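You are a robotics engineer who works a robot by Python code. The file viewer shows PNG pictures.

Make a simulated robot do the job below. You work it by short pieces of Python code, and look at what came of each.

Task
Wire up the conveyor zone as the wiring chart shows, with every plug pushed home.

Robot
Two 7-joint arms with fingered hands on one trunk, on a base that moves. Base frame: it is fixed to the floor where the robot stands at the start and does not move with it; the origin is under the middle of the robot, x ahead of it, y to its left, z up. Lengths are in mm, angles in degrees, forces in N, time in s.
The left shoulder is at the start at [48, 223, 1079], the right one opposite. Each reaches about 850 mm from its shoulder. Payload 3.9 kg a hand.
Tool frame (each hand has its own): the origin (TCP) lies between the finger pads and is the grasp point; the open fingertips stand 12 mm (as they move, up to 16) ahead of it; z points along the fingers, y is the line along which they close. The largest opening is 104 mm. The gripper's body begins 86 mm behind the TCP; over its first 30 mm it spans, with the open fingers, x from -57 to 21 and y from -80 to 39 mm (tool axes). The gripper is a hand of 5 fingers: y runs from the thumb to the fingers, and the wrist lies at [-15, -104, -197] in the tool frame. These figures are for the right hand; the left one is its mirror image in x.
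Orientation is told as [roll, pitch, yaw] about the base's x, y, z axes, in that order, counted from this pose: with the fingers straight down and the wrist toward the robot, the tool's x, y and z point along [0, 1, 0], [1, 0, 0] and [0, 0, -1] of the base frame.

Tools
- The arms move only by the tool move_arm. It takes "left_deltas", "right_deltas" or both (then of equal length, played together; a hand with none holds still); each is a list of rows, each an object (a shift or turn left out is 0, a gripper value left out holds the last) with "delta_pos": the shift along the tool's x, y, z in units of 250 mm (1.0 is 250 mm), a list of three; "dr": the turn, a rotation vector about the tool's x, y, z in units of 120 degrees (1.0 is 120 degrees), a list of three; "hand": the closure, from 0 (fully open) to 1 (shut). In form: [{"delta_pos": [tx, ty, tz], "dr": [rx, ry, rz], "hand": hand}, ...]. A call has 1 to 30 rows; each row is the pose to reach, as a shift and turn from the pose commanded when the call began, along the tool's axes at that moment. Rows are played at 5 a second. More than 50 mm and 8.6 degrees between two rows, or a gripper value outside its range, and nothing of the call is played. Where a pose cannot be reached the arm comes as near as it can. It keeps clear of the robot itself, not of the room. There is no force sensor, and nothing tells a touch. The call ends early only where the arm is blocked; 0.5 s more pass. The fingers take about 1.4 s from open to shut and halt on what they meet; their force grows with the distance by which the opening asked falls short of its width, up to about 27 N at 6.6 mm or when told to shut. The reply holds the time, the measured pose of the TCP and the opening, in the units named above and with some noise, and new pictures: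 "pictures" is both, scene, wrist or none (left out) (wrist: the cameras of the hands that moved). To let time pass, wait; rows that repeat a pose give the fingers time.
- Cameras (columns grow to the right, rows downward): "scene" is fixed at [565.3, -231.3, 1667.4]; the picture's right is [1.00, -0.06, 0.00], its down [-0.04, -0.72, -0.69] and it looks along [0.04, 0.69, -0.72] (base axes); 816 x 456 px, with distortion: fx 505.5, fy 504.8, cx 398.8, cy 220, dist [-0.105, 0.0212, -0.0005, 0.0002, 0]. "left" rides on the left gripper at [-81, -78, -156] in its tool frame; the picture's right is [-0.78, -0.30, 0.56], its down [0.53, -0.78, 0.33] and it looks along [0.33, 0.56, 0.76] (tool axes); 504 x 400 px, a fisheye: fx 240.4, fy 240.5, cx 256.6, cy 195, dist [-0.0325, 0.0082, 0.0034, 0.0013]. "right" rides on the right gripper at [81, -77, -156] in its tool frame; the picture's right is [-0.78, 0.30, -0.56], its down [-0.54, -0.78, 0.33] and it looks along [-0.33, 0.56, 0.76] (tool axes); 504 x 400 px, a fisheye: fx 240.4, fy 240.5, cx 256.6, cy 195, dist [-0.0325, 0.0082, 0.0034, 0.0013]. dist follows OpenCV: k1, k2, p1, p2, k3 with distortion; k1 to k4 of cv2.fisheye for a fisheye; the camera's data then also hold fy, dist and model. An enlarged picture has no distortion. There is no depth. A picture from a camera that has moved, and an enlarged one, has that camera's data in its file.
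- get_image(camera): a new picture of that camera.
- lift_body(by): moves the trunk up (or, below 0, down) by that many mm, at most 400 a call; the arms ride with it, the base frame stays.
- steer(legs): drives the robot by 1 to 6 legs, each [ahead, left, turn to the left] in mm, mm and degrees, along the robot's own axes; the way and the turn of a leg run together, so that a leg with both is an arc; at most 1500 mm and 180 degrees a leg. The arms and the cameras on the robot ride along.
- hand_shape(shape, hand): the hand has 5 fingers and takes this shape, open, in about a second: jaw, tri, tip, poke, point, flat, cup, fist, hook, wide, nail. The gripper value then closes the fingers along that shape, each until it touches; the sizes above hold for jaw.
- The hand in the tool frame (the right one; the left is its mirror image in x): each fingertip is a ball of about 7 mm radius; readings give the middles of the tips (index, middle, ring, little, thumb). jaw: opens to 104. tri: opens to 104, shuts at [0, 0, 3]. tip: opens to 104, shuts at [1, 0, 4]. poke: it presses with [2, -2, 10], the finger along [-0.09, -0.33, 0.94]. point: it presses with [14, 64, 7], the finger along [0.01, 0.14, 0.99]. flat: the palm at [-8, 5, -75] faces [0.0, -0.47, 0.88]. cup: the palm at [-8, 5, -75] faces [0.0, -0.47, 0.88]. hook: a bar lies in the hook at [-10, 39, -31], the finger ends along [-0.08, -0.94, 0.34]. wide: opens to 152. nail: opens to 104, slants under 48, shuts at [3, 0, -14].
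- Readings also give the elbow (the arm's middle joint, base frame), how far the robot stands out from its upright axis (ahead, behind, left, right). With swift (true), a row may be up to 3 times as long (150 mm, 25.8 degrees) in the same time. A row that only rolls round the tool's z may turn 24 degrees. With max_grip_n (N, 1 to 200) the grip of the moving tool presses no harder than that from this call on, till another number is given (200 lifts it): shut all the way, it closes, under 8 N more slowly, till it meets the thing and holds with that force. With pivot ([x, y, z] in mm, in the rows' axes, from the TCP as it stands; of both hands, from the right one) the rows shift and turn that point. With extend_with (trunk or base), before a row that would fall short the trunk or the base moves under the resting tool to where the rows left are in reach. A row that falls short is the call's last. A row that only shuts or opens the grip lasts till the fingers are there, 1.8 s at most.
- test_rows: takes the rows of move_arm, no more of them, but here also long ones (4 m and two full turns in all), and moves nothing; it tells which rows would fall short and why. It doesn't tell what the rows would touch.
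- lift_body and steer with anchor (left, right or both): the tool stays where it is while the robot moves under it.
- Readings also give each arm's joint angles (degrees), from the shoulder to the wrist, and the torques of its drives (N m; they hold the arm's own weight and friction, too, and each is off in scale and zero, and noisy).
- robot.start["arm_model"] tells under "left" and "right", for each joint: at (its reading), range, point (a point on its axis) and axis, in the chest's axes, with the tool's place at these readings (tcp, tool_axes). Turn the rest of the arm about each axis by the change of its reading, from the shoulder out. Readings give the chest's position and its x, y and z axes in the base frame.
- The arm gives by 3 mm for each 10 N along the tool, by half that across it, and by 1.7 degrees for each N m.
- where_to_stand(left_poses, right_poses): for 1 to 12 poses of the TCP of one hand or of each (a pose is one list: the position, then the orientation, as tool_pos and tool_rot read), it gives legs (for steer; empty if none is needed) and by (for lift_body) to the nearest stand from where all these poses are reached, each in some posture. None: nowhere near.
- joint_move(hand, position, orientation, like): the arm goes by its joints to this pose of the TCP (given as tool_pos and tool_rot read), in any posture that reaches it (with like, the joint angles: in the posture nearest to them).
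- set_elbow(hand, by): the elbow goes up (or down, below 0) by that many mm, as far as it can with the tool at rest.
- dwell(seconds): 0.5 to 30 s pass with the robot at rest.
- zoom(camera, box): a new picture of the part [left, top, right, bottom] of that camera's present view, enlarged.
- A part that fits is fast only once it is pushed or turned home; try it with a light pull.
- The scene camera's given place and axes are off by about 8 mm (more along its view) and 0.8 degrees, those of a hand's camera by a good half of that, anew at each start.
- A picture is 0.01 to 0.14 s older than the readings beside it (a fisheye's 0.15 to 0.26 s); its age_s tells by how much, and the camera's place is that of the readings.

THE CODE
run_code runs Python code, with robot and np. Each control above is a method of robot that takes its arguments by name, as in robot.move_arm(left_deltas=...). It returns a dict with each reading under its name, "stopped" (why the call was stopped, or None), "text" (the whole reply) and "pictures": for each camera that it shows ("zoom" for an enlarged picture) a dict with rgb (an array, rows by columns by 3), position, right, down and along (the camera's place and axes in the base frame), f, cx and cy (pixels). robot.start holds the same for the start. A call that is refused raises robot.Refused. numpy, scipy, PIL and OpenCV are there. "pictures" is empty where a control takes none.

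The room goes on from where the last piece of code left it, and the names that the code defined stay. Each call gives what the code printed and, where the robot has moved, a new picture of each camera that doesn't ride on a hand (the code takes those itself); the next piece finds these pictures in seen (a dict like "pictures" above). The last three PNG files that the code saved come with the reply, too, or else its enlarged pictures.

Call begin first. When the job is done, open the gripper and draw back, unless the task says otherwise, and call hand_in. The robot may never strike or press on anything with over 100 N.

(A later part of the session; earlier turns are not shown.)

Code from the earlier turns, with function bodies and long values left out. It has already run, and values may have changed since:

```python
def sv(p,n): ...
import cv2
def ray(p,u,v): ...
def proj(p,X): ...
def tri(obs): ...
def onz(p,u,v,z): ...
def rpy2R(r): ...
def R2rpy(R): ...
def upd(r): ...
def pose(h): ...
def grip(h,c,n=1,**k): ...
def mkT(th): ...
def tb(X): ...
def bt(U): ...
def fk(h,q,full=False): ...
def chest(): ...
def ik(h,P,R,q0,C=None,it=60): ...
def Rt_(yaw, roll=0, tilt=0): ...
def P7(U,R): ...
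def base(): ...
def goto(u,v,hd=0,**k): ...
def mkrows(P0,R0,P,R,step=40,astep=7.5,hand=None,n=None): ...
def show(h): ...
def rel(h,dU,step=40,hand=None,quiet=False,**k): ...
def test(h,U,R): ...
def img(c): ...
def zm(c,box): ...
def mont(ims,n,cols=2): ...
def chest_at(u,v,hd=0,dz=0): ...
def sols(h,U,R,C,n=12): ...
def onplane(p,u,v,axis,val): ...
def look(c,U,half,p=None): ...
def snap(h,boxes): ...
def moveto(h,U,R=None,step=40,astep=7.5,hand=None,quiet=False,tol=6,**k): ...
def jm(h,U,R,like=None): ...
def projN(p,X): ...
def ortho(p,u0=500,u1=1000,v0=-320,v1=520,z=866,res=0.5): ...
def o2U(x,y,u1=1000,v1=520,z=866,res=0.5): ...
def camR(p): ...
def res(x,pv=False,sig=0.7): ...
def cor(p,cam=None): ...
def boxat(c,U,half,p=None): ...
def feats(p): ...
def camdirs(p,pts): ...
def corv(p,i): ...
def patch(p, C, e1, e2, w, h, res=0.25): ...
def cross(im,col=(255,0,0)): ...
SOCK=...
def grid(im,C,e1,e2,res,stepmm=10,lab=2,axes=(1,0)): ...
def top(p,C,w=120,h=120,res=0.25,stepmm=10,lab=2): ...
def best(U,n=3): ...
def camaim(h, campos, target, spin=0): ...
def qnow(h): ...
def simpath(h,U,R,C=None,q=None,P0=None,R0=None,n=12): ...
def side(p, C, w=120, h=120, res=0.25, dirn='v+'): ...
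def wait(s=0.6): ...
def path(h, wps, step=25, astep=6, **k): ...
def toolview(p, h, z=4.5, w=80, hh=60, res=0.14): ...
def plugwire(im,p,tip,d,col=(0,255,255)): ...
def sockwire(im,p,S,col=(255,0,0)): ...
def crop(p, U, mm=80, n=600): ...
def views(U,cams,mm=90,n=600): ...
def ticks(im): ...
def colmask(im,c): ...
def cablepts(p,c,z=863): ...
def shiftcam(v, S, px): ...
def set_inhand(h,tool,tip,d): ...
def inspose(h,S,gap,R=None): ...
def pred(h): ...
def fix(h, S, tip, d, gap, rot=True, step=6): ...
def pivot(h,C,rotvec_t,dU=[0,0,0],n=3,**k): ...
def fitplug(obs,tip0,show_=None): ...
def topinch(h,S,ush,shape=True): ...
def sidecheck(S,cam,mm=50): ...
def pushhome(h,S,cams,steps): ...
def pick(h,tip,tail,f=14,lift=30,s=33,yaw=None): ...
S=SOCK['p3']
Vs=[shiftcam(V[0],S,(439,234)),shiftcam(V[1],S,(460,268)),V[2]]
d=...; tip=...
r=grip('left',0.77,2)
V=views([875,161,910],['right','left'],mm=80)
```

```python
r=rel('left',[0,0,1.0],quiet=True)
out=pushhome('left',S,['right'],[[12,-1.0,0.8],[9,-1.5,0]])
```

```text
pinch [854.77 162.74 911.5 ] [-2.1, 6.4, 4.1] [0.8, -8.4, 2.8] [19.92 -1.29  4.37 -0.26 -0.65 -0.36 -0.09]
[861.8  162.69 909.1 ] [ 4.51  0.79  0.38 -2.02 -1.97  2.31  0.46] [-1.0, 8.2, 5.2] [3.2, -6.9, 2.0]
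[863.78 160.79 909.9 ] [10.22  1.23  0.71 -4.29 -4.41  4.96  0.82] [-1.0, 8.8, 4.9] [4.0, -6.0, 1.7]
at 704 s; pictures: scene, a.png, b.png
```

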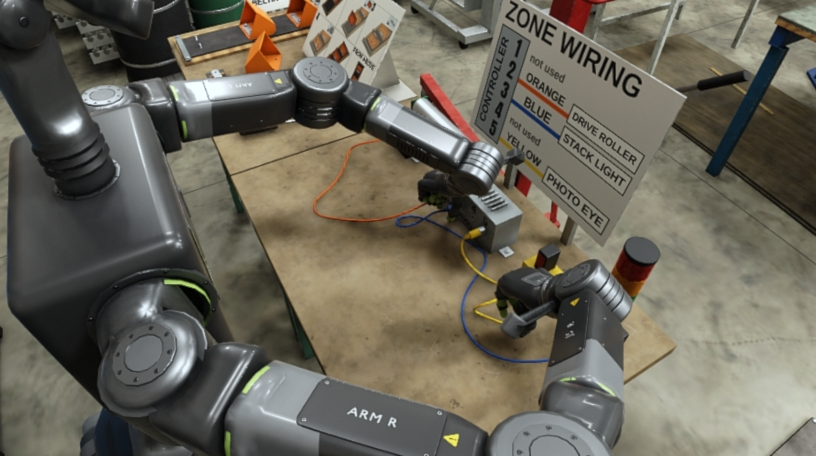

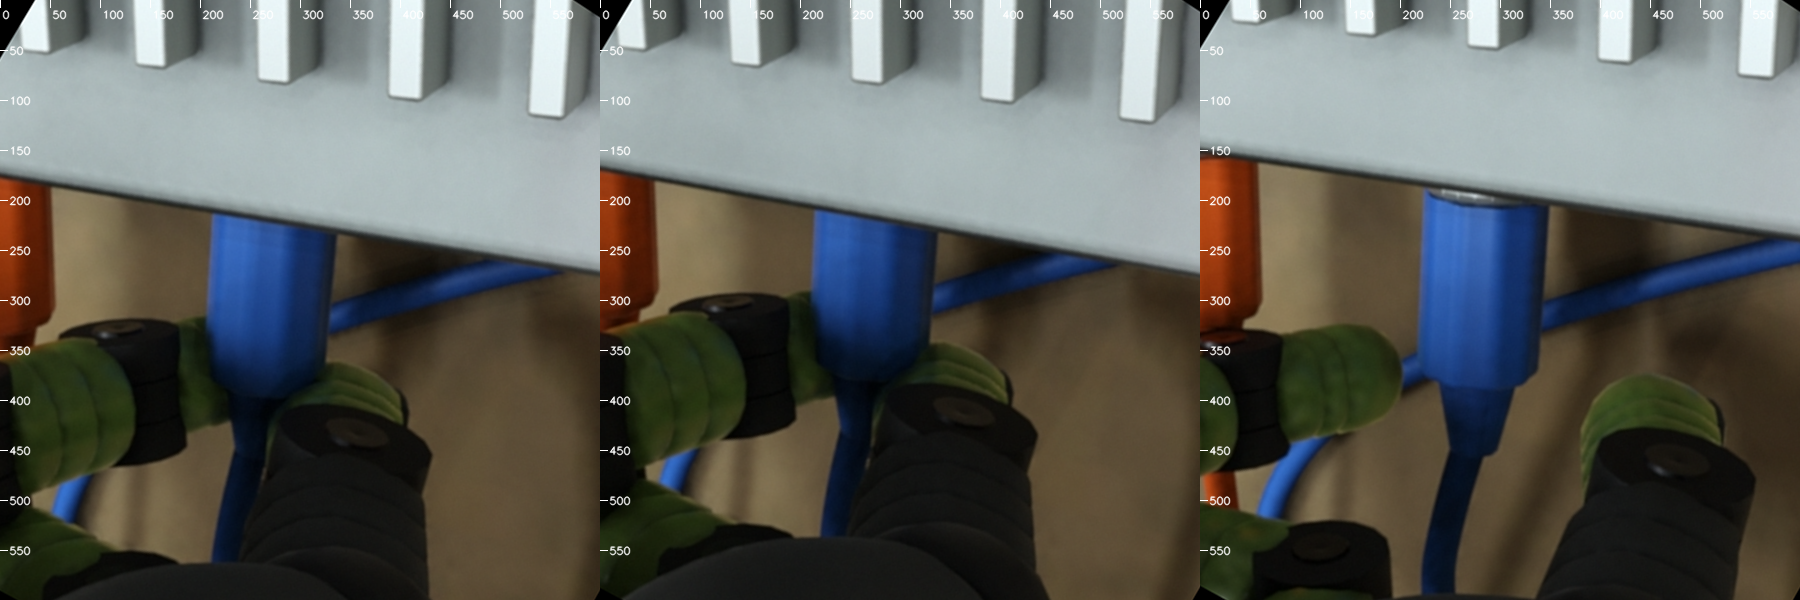

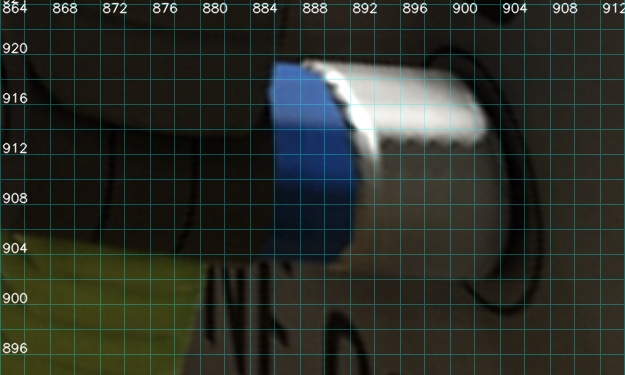

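```python
r=path('left',[(tb(pose('left')[0])+[-4,0,50],Rt_(90)),([812,185,975],Rt_(90))],step=25);r=wait(0.8)
def topcheck(k,h):
    S=SOCK[k];p=img(h);pc=cor(p,h);D=np.linalg.norm(bt(S)-pc['position'])
    v=cor(look(h,S-[15,0,0],max(40/D*p['f'],20),p));print(k,'cam',tb(v['position']))
    im=grid(patch(v,S-[14,0,0],[0,-1,0],[-1,0,0],30,44,0.07),S-[14,0,0],[0,-1,0],[-1,0,0],0.07,2,2,(1,0))
    im=(255*(im/255.)**0.7).astype(np.uint8);cv2.putText(im,k,(340,600),0,1,(255,255,255),2);return im
ims=[topcheck(k,'left') for k in ('p2','p3','p5')]
mont(ims,'a.png',3)
```

```text
left U [812.51 185.72 975.8 ] rpyT [ 0.   -0.2  89.97] w 26.3 q [96.3, 12.3, -109.8, 79.9, 83.6, -106.6, 155.0] elb [ 652.53  334.38 1259.5 ]
p2 cam [ 898.82  108.84 1131.22]
p3 cam [ 898.82  108.84 1131.22]
p5 cam [ 898.82  108.84 1131.22]
at 706 s; pictures: scene, a.png
```

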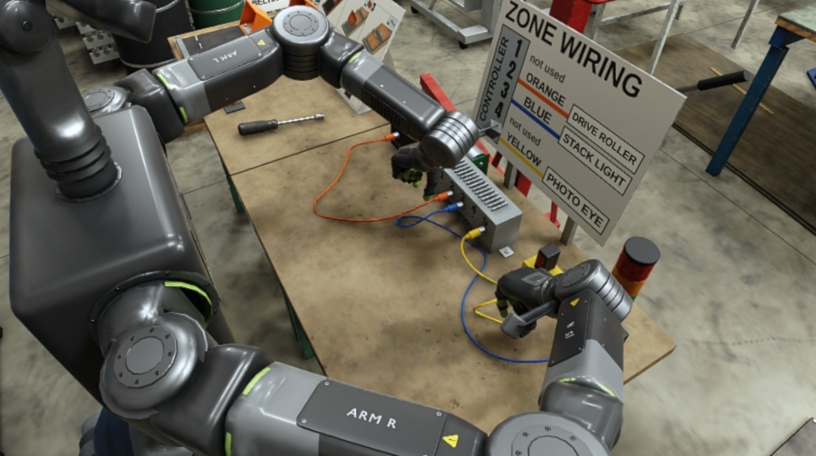

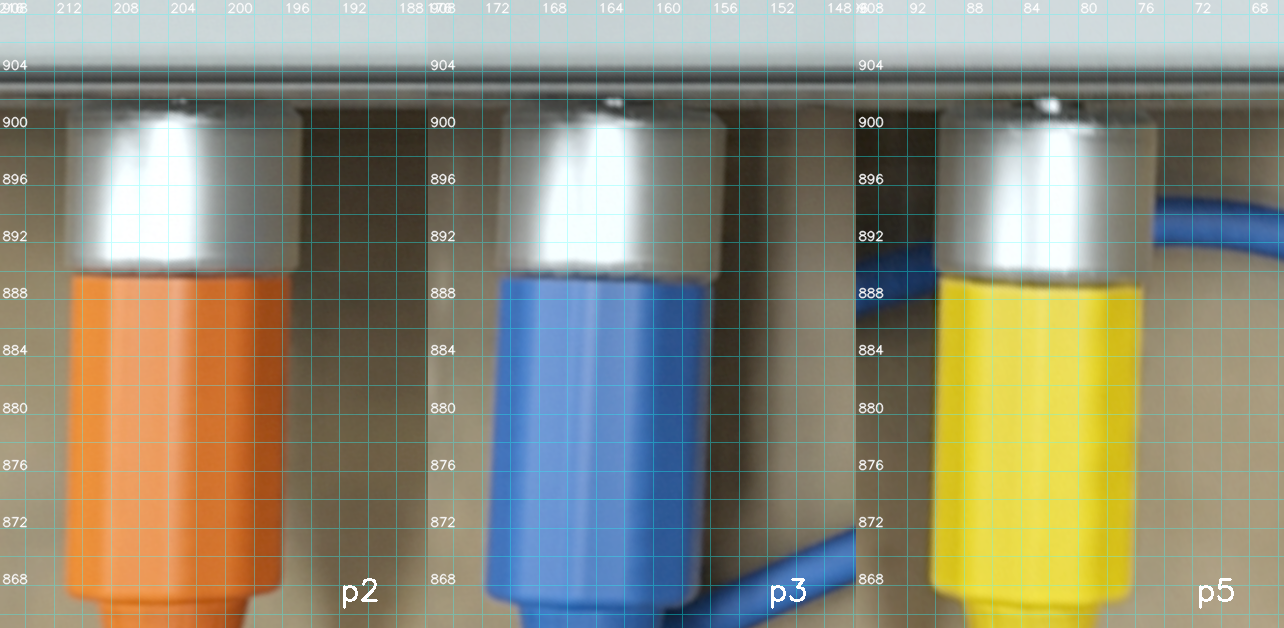

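```python
w=[([790,330,985],Rt_(90)),([812,480,975],Rt_(90))]
assert path('left',w,check=True)
r=path('left',w,step=35);r=wait(0.8)
ims=[topcheck('dr','left')]
w=[([690,-170,985],Rt_(110)),([660,-190,985],Rt_(170))]
r=path('right',w,step=30)
w=[([720,-200,985],Rt_(265)),([813,-200,975],Rt_(270))]
assert path('right',w,check=True)
r=path('right',w,step=30);r=wait(0.8)
ims+=[topcheck(k,'right') for k in ('pe','sl')]
mont(ims,'a.png',3)
```

```text
every row is in reach
left U [811.76 482.89 972.7 ] rpyT [ 0.   -0.2  89.97] w 26.4 q [101.0, 50.2, -118.6, 88.7, 68.1, -93.0, 129.8] elb [ 554.76  527.28 1277.  ]
dr cam [ 898.04  405.46 1129.72]
right U [ 658.41 -189.74  984.3 ] rpyT [  0.     0.2  169.57] w 26.4 q [98.2, 50.0, -111.3, 99.9, -56.4, 94.3, 55.9] elb [ 555.09 -400.44 1266.4 ]
every row is in reach
right U [ 814.45 -198.75  976.5 ] rpyT [ -0.2    0.2  -90.03] w 26.4 q [102.4, 30.0, -120.9, 89.5, -98.9, 96.7, -32.3] elb [ 618.88 -310.7  1296.8 ]
pe cam [ 896.02 -127.37 1119.1 ]
sl cam [ 896.02 -127.37 1119.1 ]
at 719 s; pictures: scene, a.png
```

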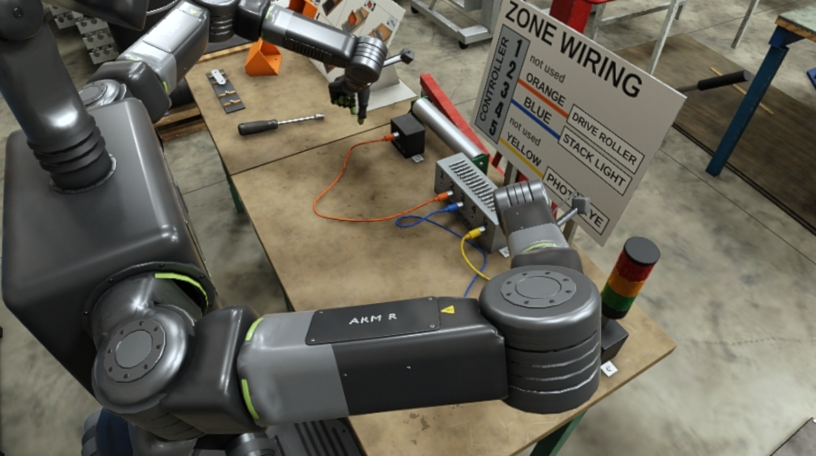

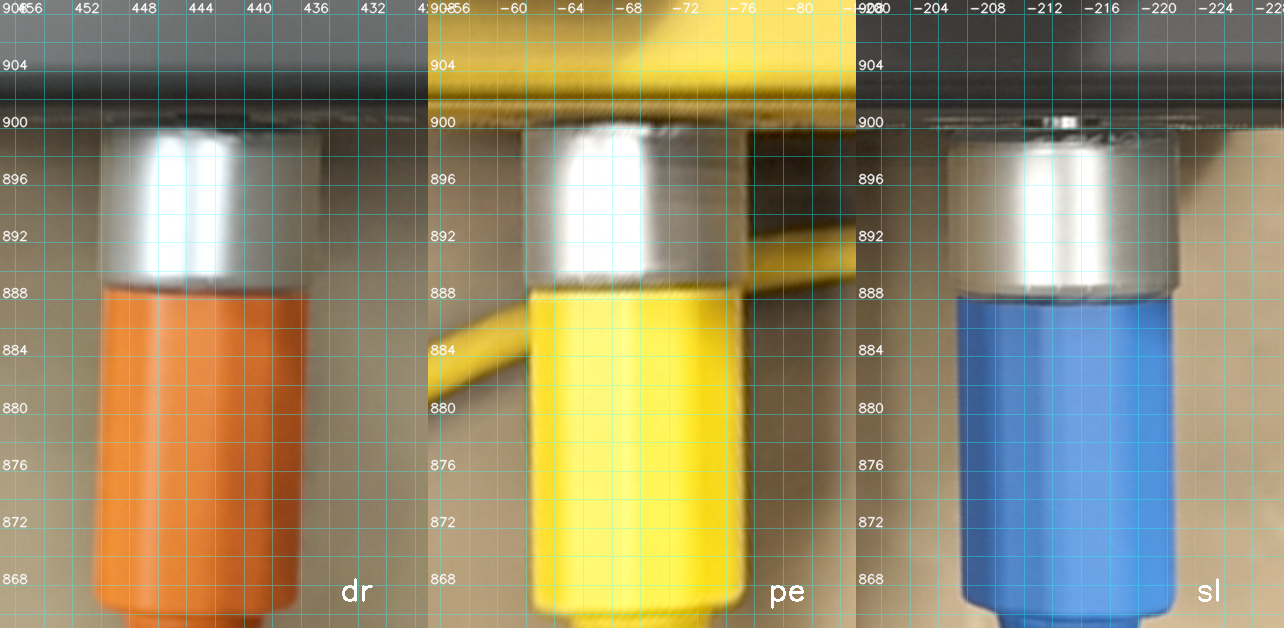

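```python
def repush(h,k,dv=0,dz=0):
    S=SOCK[k];sg=1 if h=='left' else -1;R=Rt_(90*sg);U=np.array([858.3,S[1]+0.3*sg+dv,912.2+dz])
    r=path(h,[([850,U[1],965],R),([U[0],U[1],928],R)],step=25);r=wait(0.5)
    r=rel(h,U-tb(pose(h)[0]),step=7,quiet=True);r=wait(0.6);show(h)
    v=views(S-[25,0,0],[h],mm=70)
    r=grip(h,1.0,1,max_grip_n=18);r=wait(0.5);t0=np.array(r[h+'_joint torques']);print('pinch',r[h+'_fingertips'][0],r[h+'_fingertips'][4])
    c=-0.18*sg
    r=rel(h,[14,14*c,0.5],step=1.75,quiet=True)
    P0,R0=pose(h);rows=[]
    for a in np.linspace(0,4*np.pi,13)[1:-1]: rows+=mkrows(P0,R0,P0+bt([a/(4*np.pi)*3,1.8*np.sin(a),2.2*(np.cos(a))]),R0,n=1)
    rows+=mkrows(P0,R0,P0+bt([3,3*c,0]),R0,n=1)
    r=upd(robot.move_arm(**{h+'_deltas':rows}));r=wait(0.6);print(tb(pose(h)[0]),np.array(r[h+'_joint torques'])-t0,r[h+'_fingertips'][0],r[h+'_fingertips'][4])
    v+=views(S-[25,0,0],[h],mm=70)
    r=rel(h,[-15,-17*c,-0.5],step=4,quiet=True);r=grip(h,0.76,2)
    r=path(h,[(tb(pose(h)[0])+[-4,0,50],R)],step=25)
    return v
v=repush('right','sl',dv=0.3)
r=moveto('right',[814,-200,975],Rt_(-90));r=wait(0.8)
mont(v+[topcheck('sl','right')],'a.png',3)
```

```text
right U [ 858.33 -215.1   928.  ] rpyT [ -0.2    0.2  -90.03] w 26.4 q [95.4, 25.9, -121.9, 74.8, -101.9, 90.7, -39.3] elb [ 634.49 -289.7  1259.8 ]
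right U [ 857.52 -214.95  910.6 ] rpyT [ -0.1    0.2  -90.03] w 26.4 q [93.4, 25.2, -122.2, 73.4, -102.6, 89.3, -38.9] elb [ 635.5  -283.45 1249.6 ]
pinch [1.6, 5.1, 4.3] [-1.0, -10.7, 2.8]
[ 863.32 -215.75  909.7 ] [ 7.49 -3.41  3.99 -4.73 -3.79 -4.44  0.7 ] [0.9, 7.6, 4.0] [-5.3, -7.7, 1.8]
right U [ 855.47 -215.11  959.6 ] rpyT [  0.     0.2  -90.13] w 28.0 q [99.5, 27.4, -121.1, 77.9, -100.3, 93.7, -39.8] elb [ 627.69 -293.73 1276.2 ]
right U [ 815.   -200.65  975.1 ] rpyT [  0.2   -0.1  -90.23] w 28.0 q [102.9, 29.9, -121.8, 89.9, -98.6, 96.2, -31.7] elb [ 619.17 -310.06 1295.9 ]
sl cam [ 893.9  -126.55 1119.32]
at 735 s; pictures: scene, a.png
```

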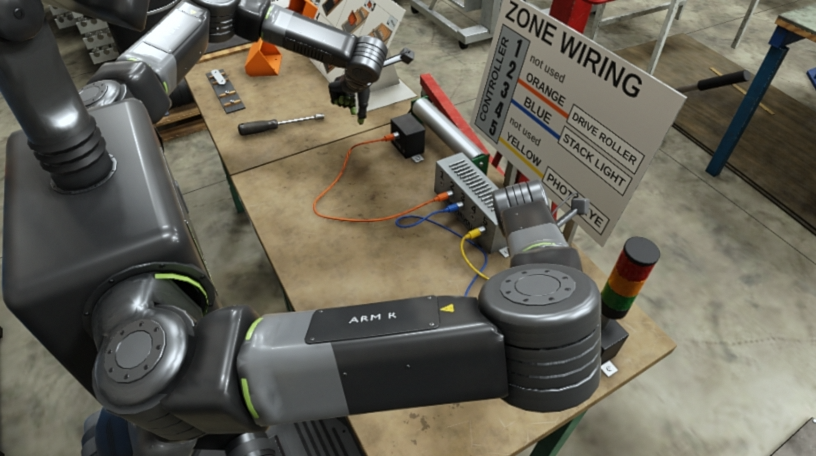

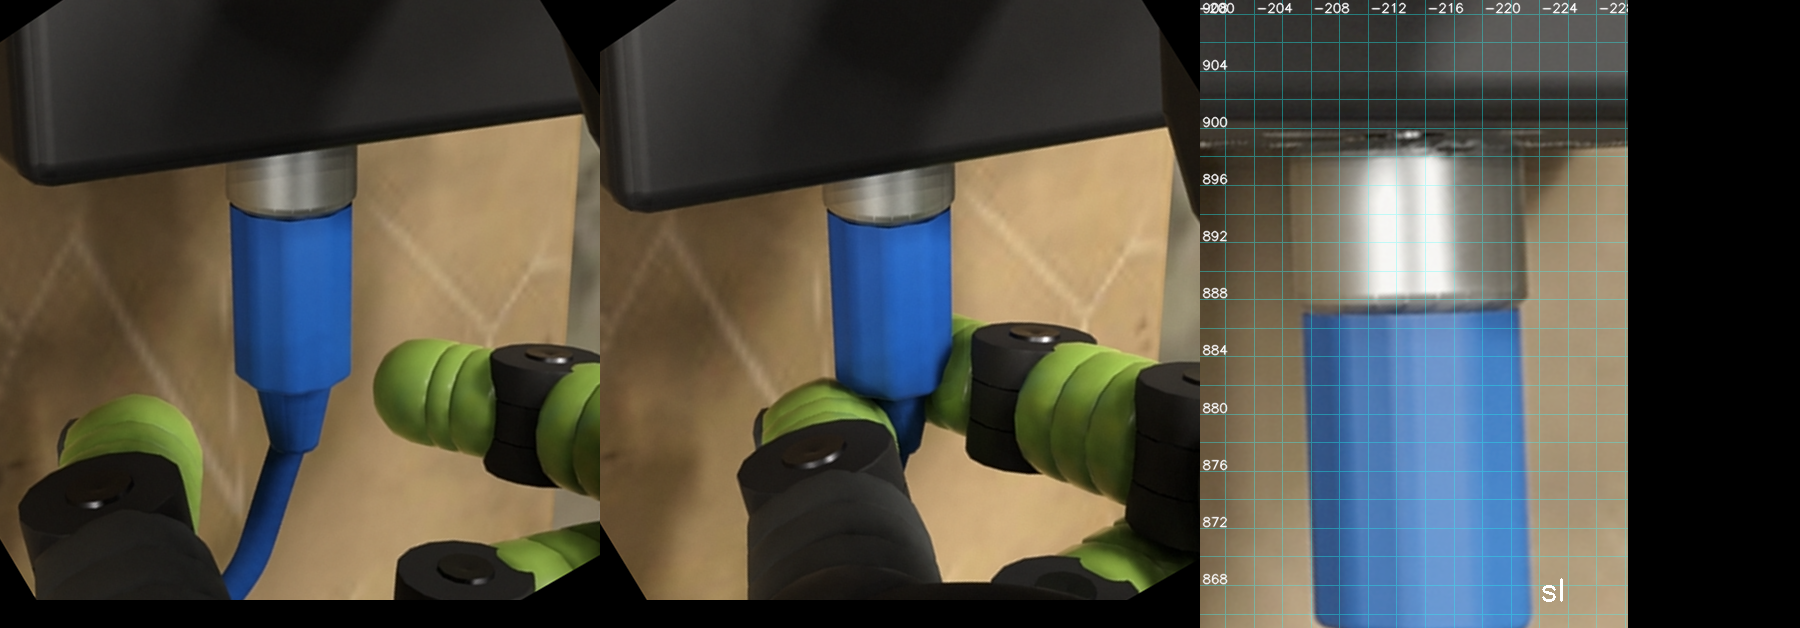

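```python
r=path('right',[([720,-220,1000],Rt_(265)),([640,-290,1040],Rt_(200))],step=30)
r=path('left',[([770,330,1000],Rt_(90)),([780,200,1000],Rt_(90))],step=35)
r=goto(322,30,-8);show('left');show('right')
w=[([820,85,985],Rt_(90)),([858,80,928],Rt_(90)),([880,78,912],Rt_(90))]
assert path('left',w,check=True)
r=path('left',w[:1],step=30)
v=repush('left','p5',dv=-1.2,dz=0.5)
r=moveto('left',[812,170,975],Rt_(90));r=wait(0.8)
mont(v+[topcheck('p5','left')],'a.png',3)
```

```text
right U [ 638.31 -290.03 1039.8 ] rpyT [   0.1    -0.1  -160.03] w 28.0 q [115.5, 58.4, -122.7, 107.3, -65.5, 109.8, 25.1] elb [ 504.77 -430.33 1308.9 ]
left U [779.22 198.3  999.  ] rpyT [ 0.1   0.1  89.87] w 26.4 q [104.0, 15.2, -116.1, 90.1, 91.4, -102.6, 159.9] elb [ 645.32  352.68 1305.9 ]
base [318.36  27.65  -7.83]
left U [795.19 100.78 999.1 ] rpyT [-0.    0.2  81.67] w 26.4 q [104.0, 15.1, -116.1, 90.1, 91.4, -102.7, 160.0] elb [ 685.95  271.65 1307.2 ]
right U [ 586.39 -364.98 1039.  ] rpyT [   0.      0.   -168.13] w 28.0 q [115.6, 58.4, -122.7, 107.3, -65.5, 109.9, 25.1] elb [ 434.67 -484.03 1306.1 ]
every row is in reach
left U [818.73  86.64 985.8 ] rpyT [ 0.3  -0.   90.17] w 26.4 q [100.1, 10.1, -115.7, 77.0, 93.5, -104.2, 160.5] elb [ 683.02  244.49 1283.2 ]
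left U [859.45  79.66 928.1 ] rpyT [-0.4  -0.2  89.97] w 26.4 q [92.1, 4.5, -117.6, 61.0, 88.0, -99.9, 153.1] elb [ 687.49  210.94 1239.1 ]
left U [857.99  80.56 913.1 ] rpyT [-0.4  -0.1  90.07] w 26.4 q [90.5, 3.6, -119.1, 59.7, 88.0, -98.0, 153.4] elb [ 685.95  207.58 1233.4 ]
pinch [-0.8, 9.3, 4.9] [1.3, -7.1, 2.9]
[863.48  76.7  913.4 ] [ 7.98  1.58  0.16 -6.54 -4.44  4.67  0.75] [-0.1, 12.2, 5.7] [3.5, -3.2, 2.0]
left U [856.21  78.84 963.  ] rpyT [ 0.1  -0.2  89.87] w 26.7 q [95.8, 5.3, -116.9, 63.4, 90.4, -102.3, 152.7] elb [ 688.54  218.71 1261.6 ]
left U [810.84 169.43 973.  ] rpyT [-0.1   0.3  90.17] w 26.7 q [102.9, 22.9, -119.8, 89.8, 90.3, -100.3, 160.9] elb [ 680.2   319.88 1292.1 ]
p5 cam [ 898.73   93.15 1128.7 ]
at 761 s; pictures: scene, a.png
```

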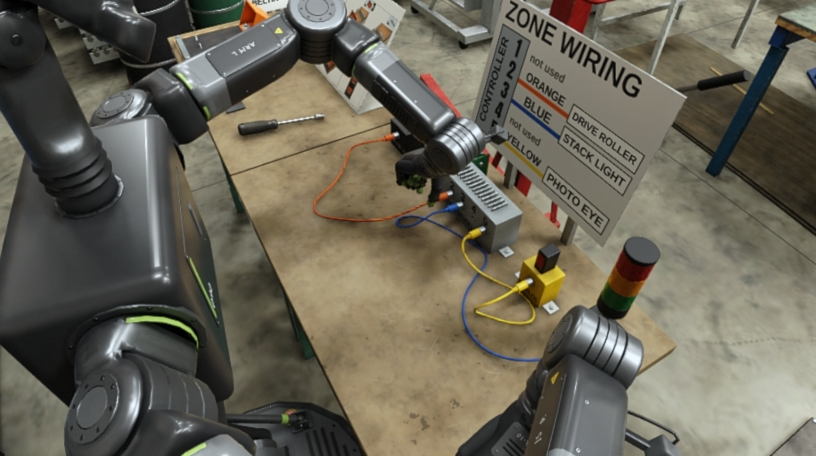

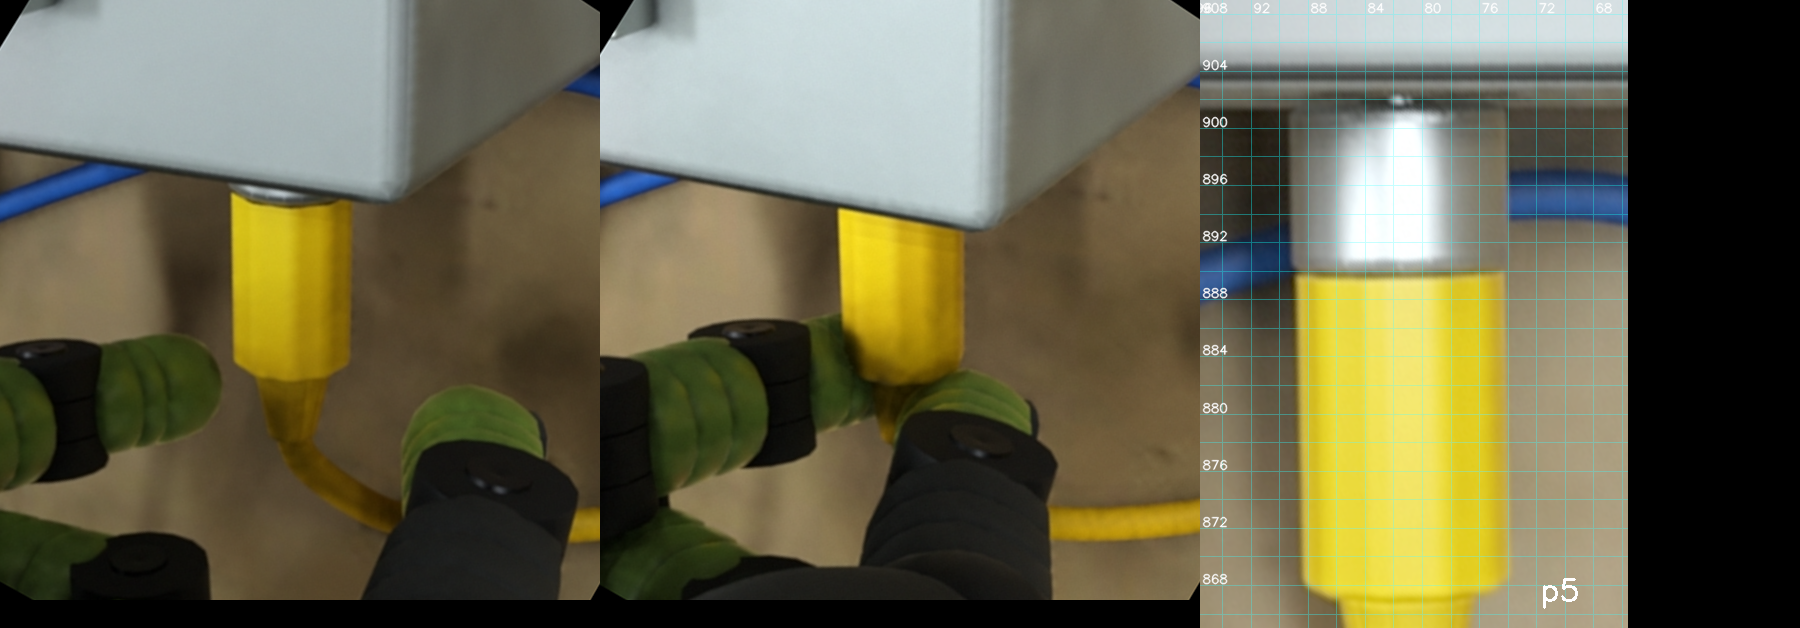

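```python
v=repush('left','p3',dv=-0.7,dz=0)
r=moveto('left',[811,215,975],Rt_(90));r=wait(0.8)
mont([topcheck(k,'left') for k in ('p2','p3','p5')],'a.png',3)
```

```text
left U [858.12 161.64 929.3 ] rpyT [-0.3  -0.1  89.77] w 26.7 q [95.2, 17.1, -120.6, 73.9, 85.8, -96.2, 153.5] elb [ 688.83  285.08 1254.9 ]
left U [858.54 159.68 913.1 ] rpyT [-0.3  -0.1  89.77] w 26.7 q [93.0, 16.2, -120.9, 72.1, 84.7, -94.9, 153.6] elb [ 684.48  284.   1245.8 ]
pinch [-1.9, 8.0, 3.6] [-1.4, -8.1, 2.6]
[863.88 157.88 909.3 ] [11.31  1.56  1.72 -6.91 -4.75  2.91  0.72] [-1.6, 9.4, 4.2] [2.1, -4.5, 0.6]
left U [855.48 161.64 962.  ] rpyT [-0.1  -0.3  90.37] w 26.1 q [97.1, 18.5, -117.4, 75.5, 86.0, -100.6, 152.9] elb [ 686.97  295.62 1272.  ]
left U [811.97 213.72 977.7 ] rpyT [ 0.1   0.   89.67] w 26.1 q [102.7, 29.6, -120.8, 93.3, 86.1, -99.4, 158.0] elb [ 665.99  355.71 1298.8 ]
p2 cam [ 899.03  136.8  1131.8 ]
p3 cam [ 899.03  136.8  1131.8 ]
p5 cam [ 899.03  136.8  1131.8 ]
at 777 s; pictures: scene, a.png
```

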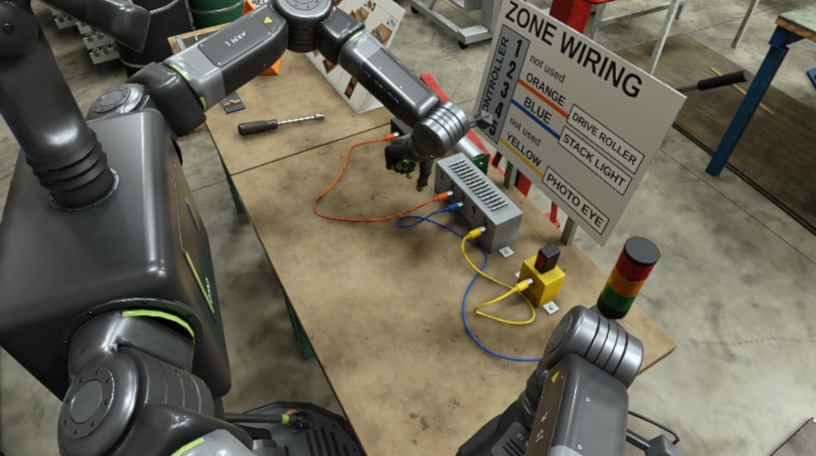

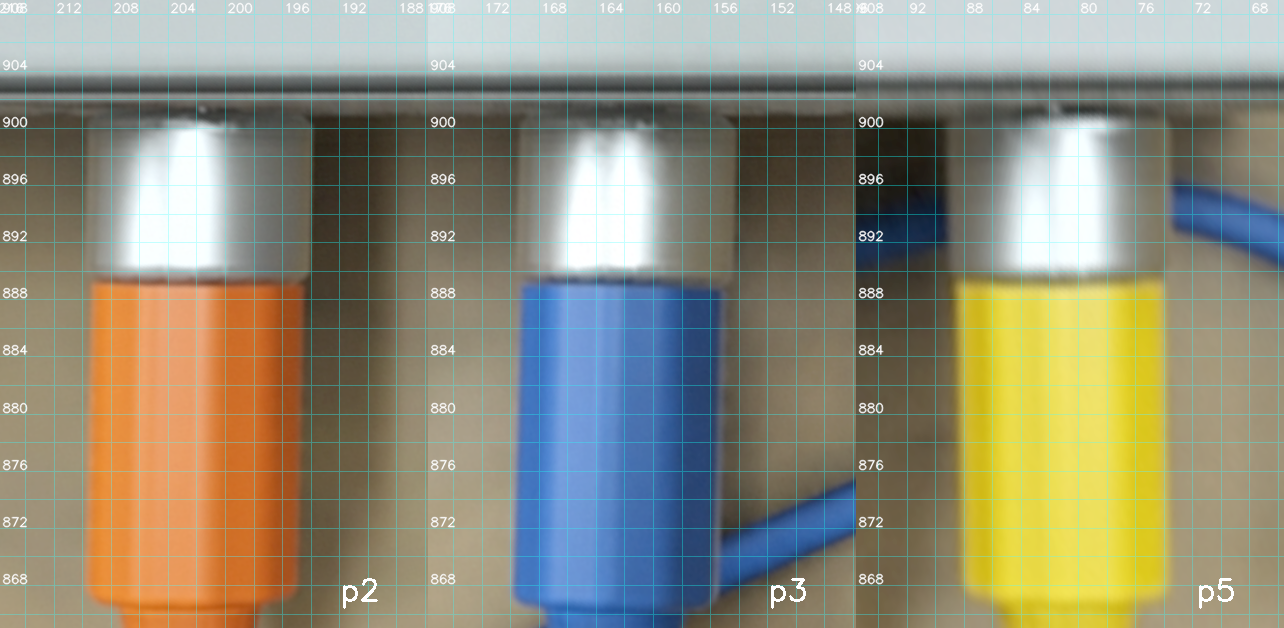

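```python
path('left',[([760,260,1040],Rt_(70)),([700,300,1050],Rt_(40))])
grip('left',0.0)
grip('right',0.0)
show('left'); show('right')
z=robot.zoom(camera='scene',box=[150,60,700,400])
from PIL import Image
Image.fromarray(z['pictures']['zoom']['rgb']).save('a.png')
```

```text
left U [ 701.78  300.03 1047.6 ] rpyT [-0.3   0.3  39.97] w 26.1 q [124.6, 68.0, -127.4, 141.0, 61.2, -94.6, 118.7] elb [ 524.35  528.18 1310.4 ]
left U [ 701.69  300.07 1047.5 ] rpyT [-0.2   0.4  40.07] w 98.8 q [124.6, 68.0, -127.4, 140.9, 61.3, -94.6, 118.8] elb [ 524.35  528.18 1310.4 ]
right U [ 585.   -362.03 1040.6 ] rpyT [   0.1     0.   -168.13] w 98.8 q [114.9, 58.2, -122.9, 107.1, -66.0, 109.3, 24.8] elb [ 435.63 -481.72 1310.8 ]
at 790 s; pictures: scene, a.png
```

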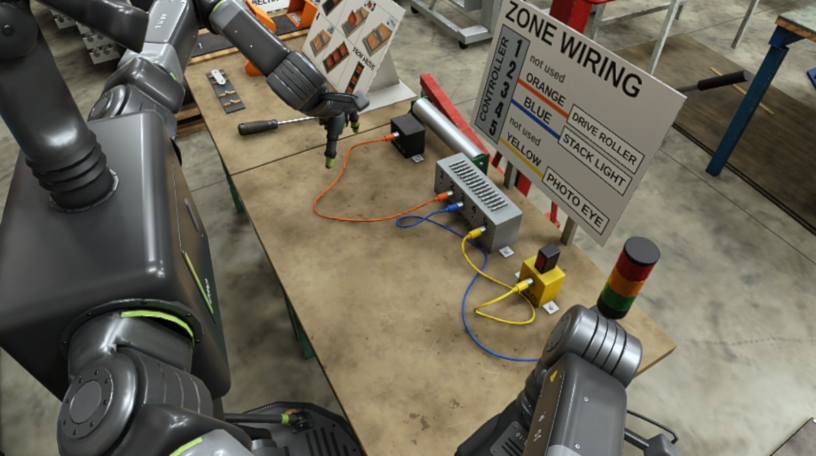

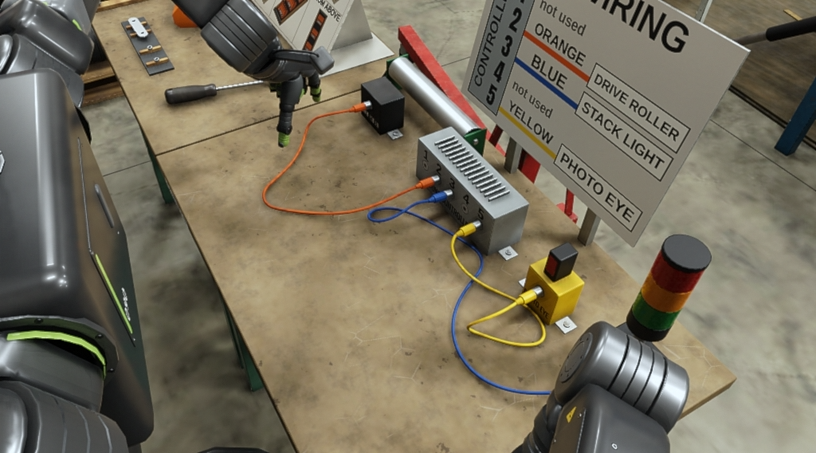

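```python
r=robot.steer(legs=[[-180,0,0]])
print(r['stopped'])
wait(3)
ims=[]
for box in ([370,100,530,240],[420,160,620,330],[500,230,700,380]):
    z=robot.zoom(camera='scene',box=box); ims.append(z['pictures']['zoom']['rgb'])
for i,im in enumerate(ims):
    Image.fromarray(im).save('z%d.png'%i)
```

```text
None
at 795 s; pictures: scene, z0.png, z1.png, z2.png
```

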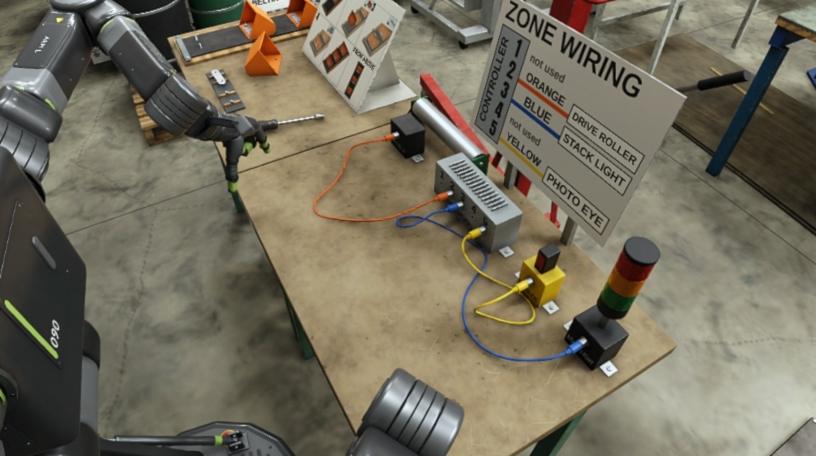

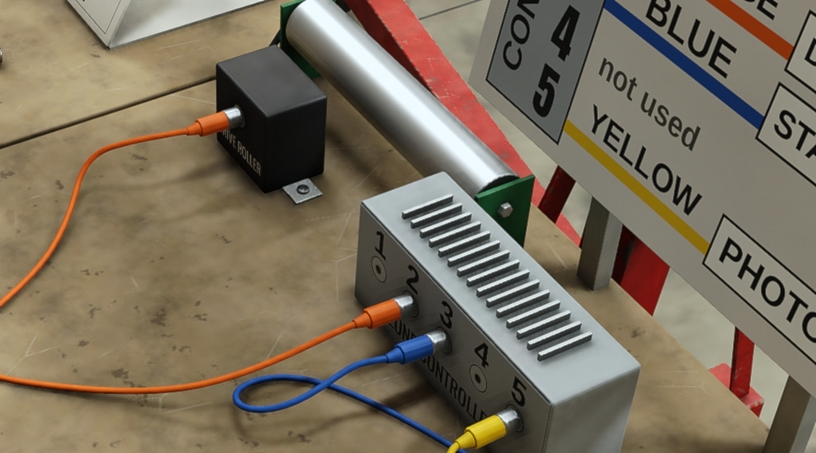

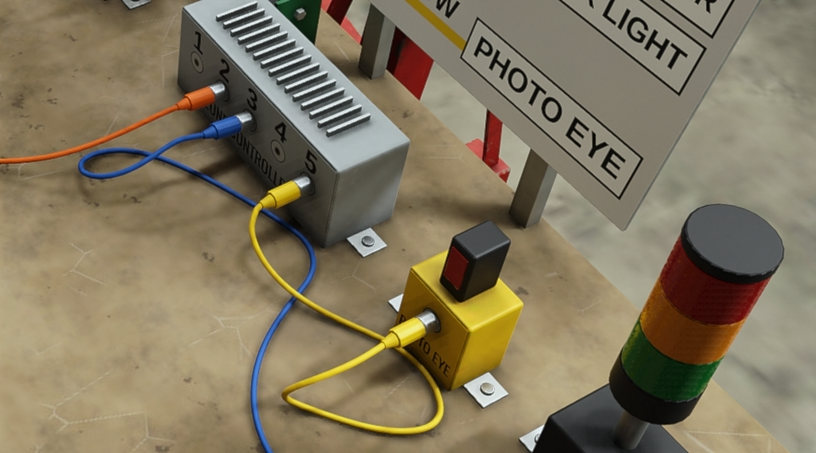

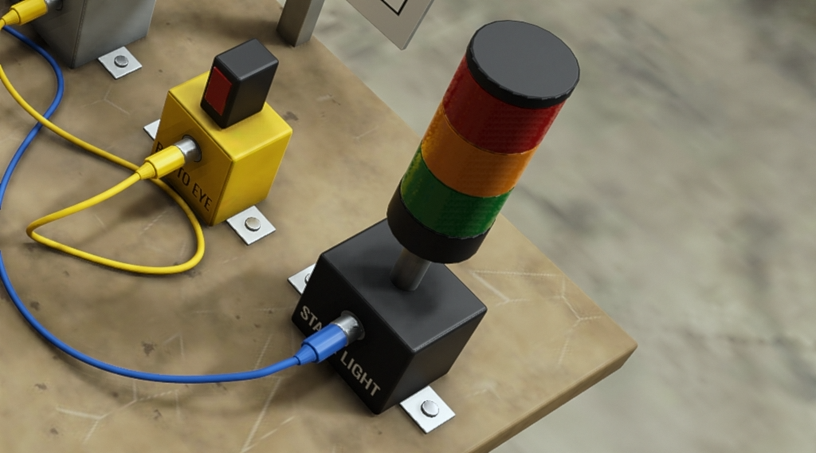

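Request:
hand_in()

```text
Handed in.
```

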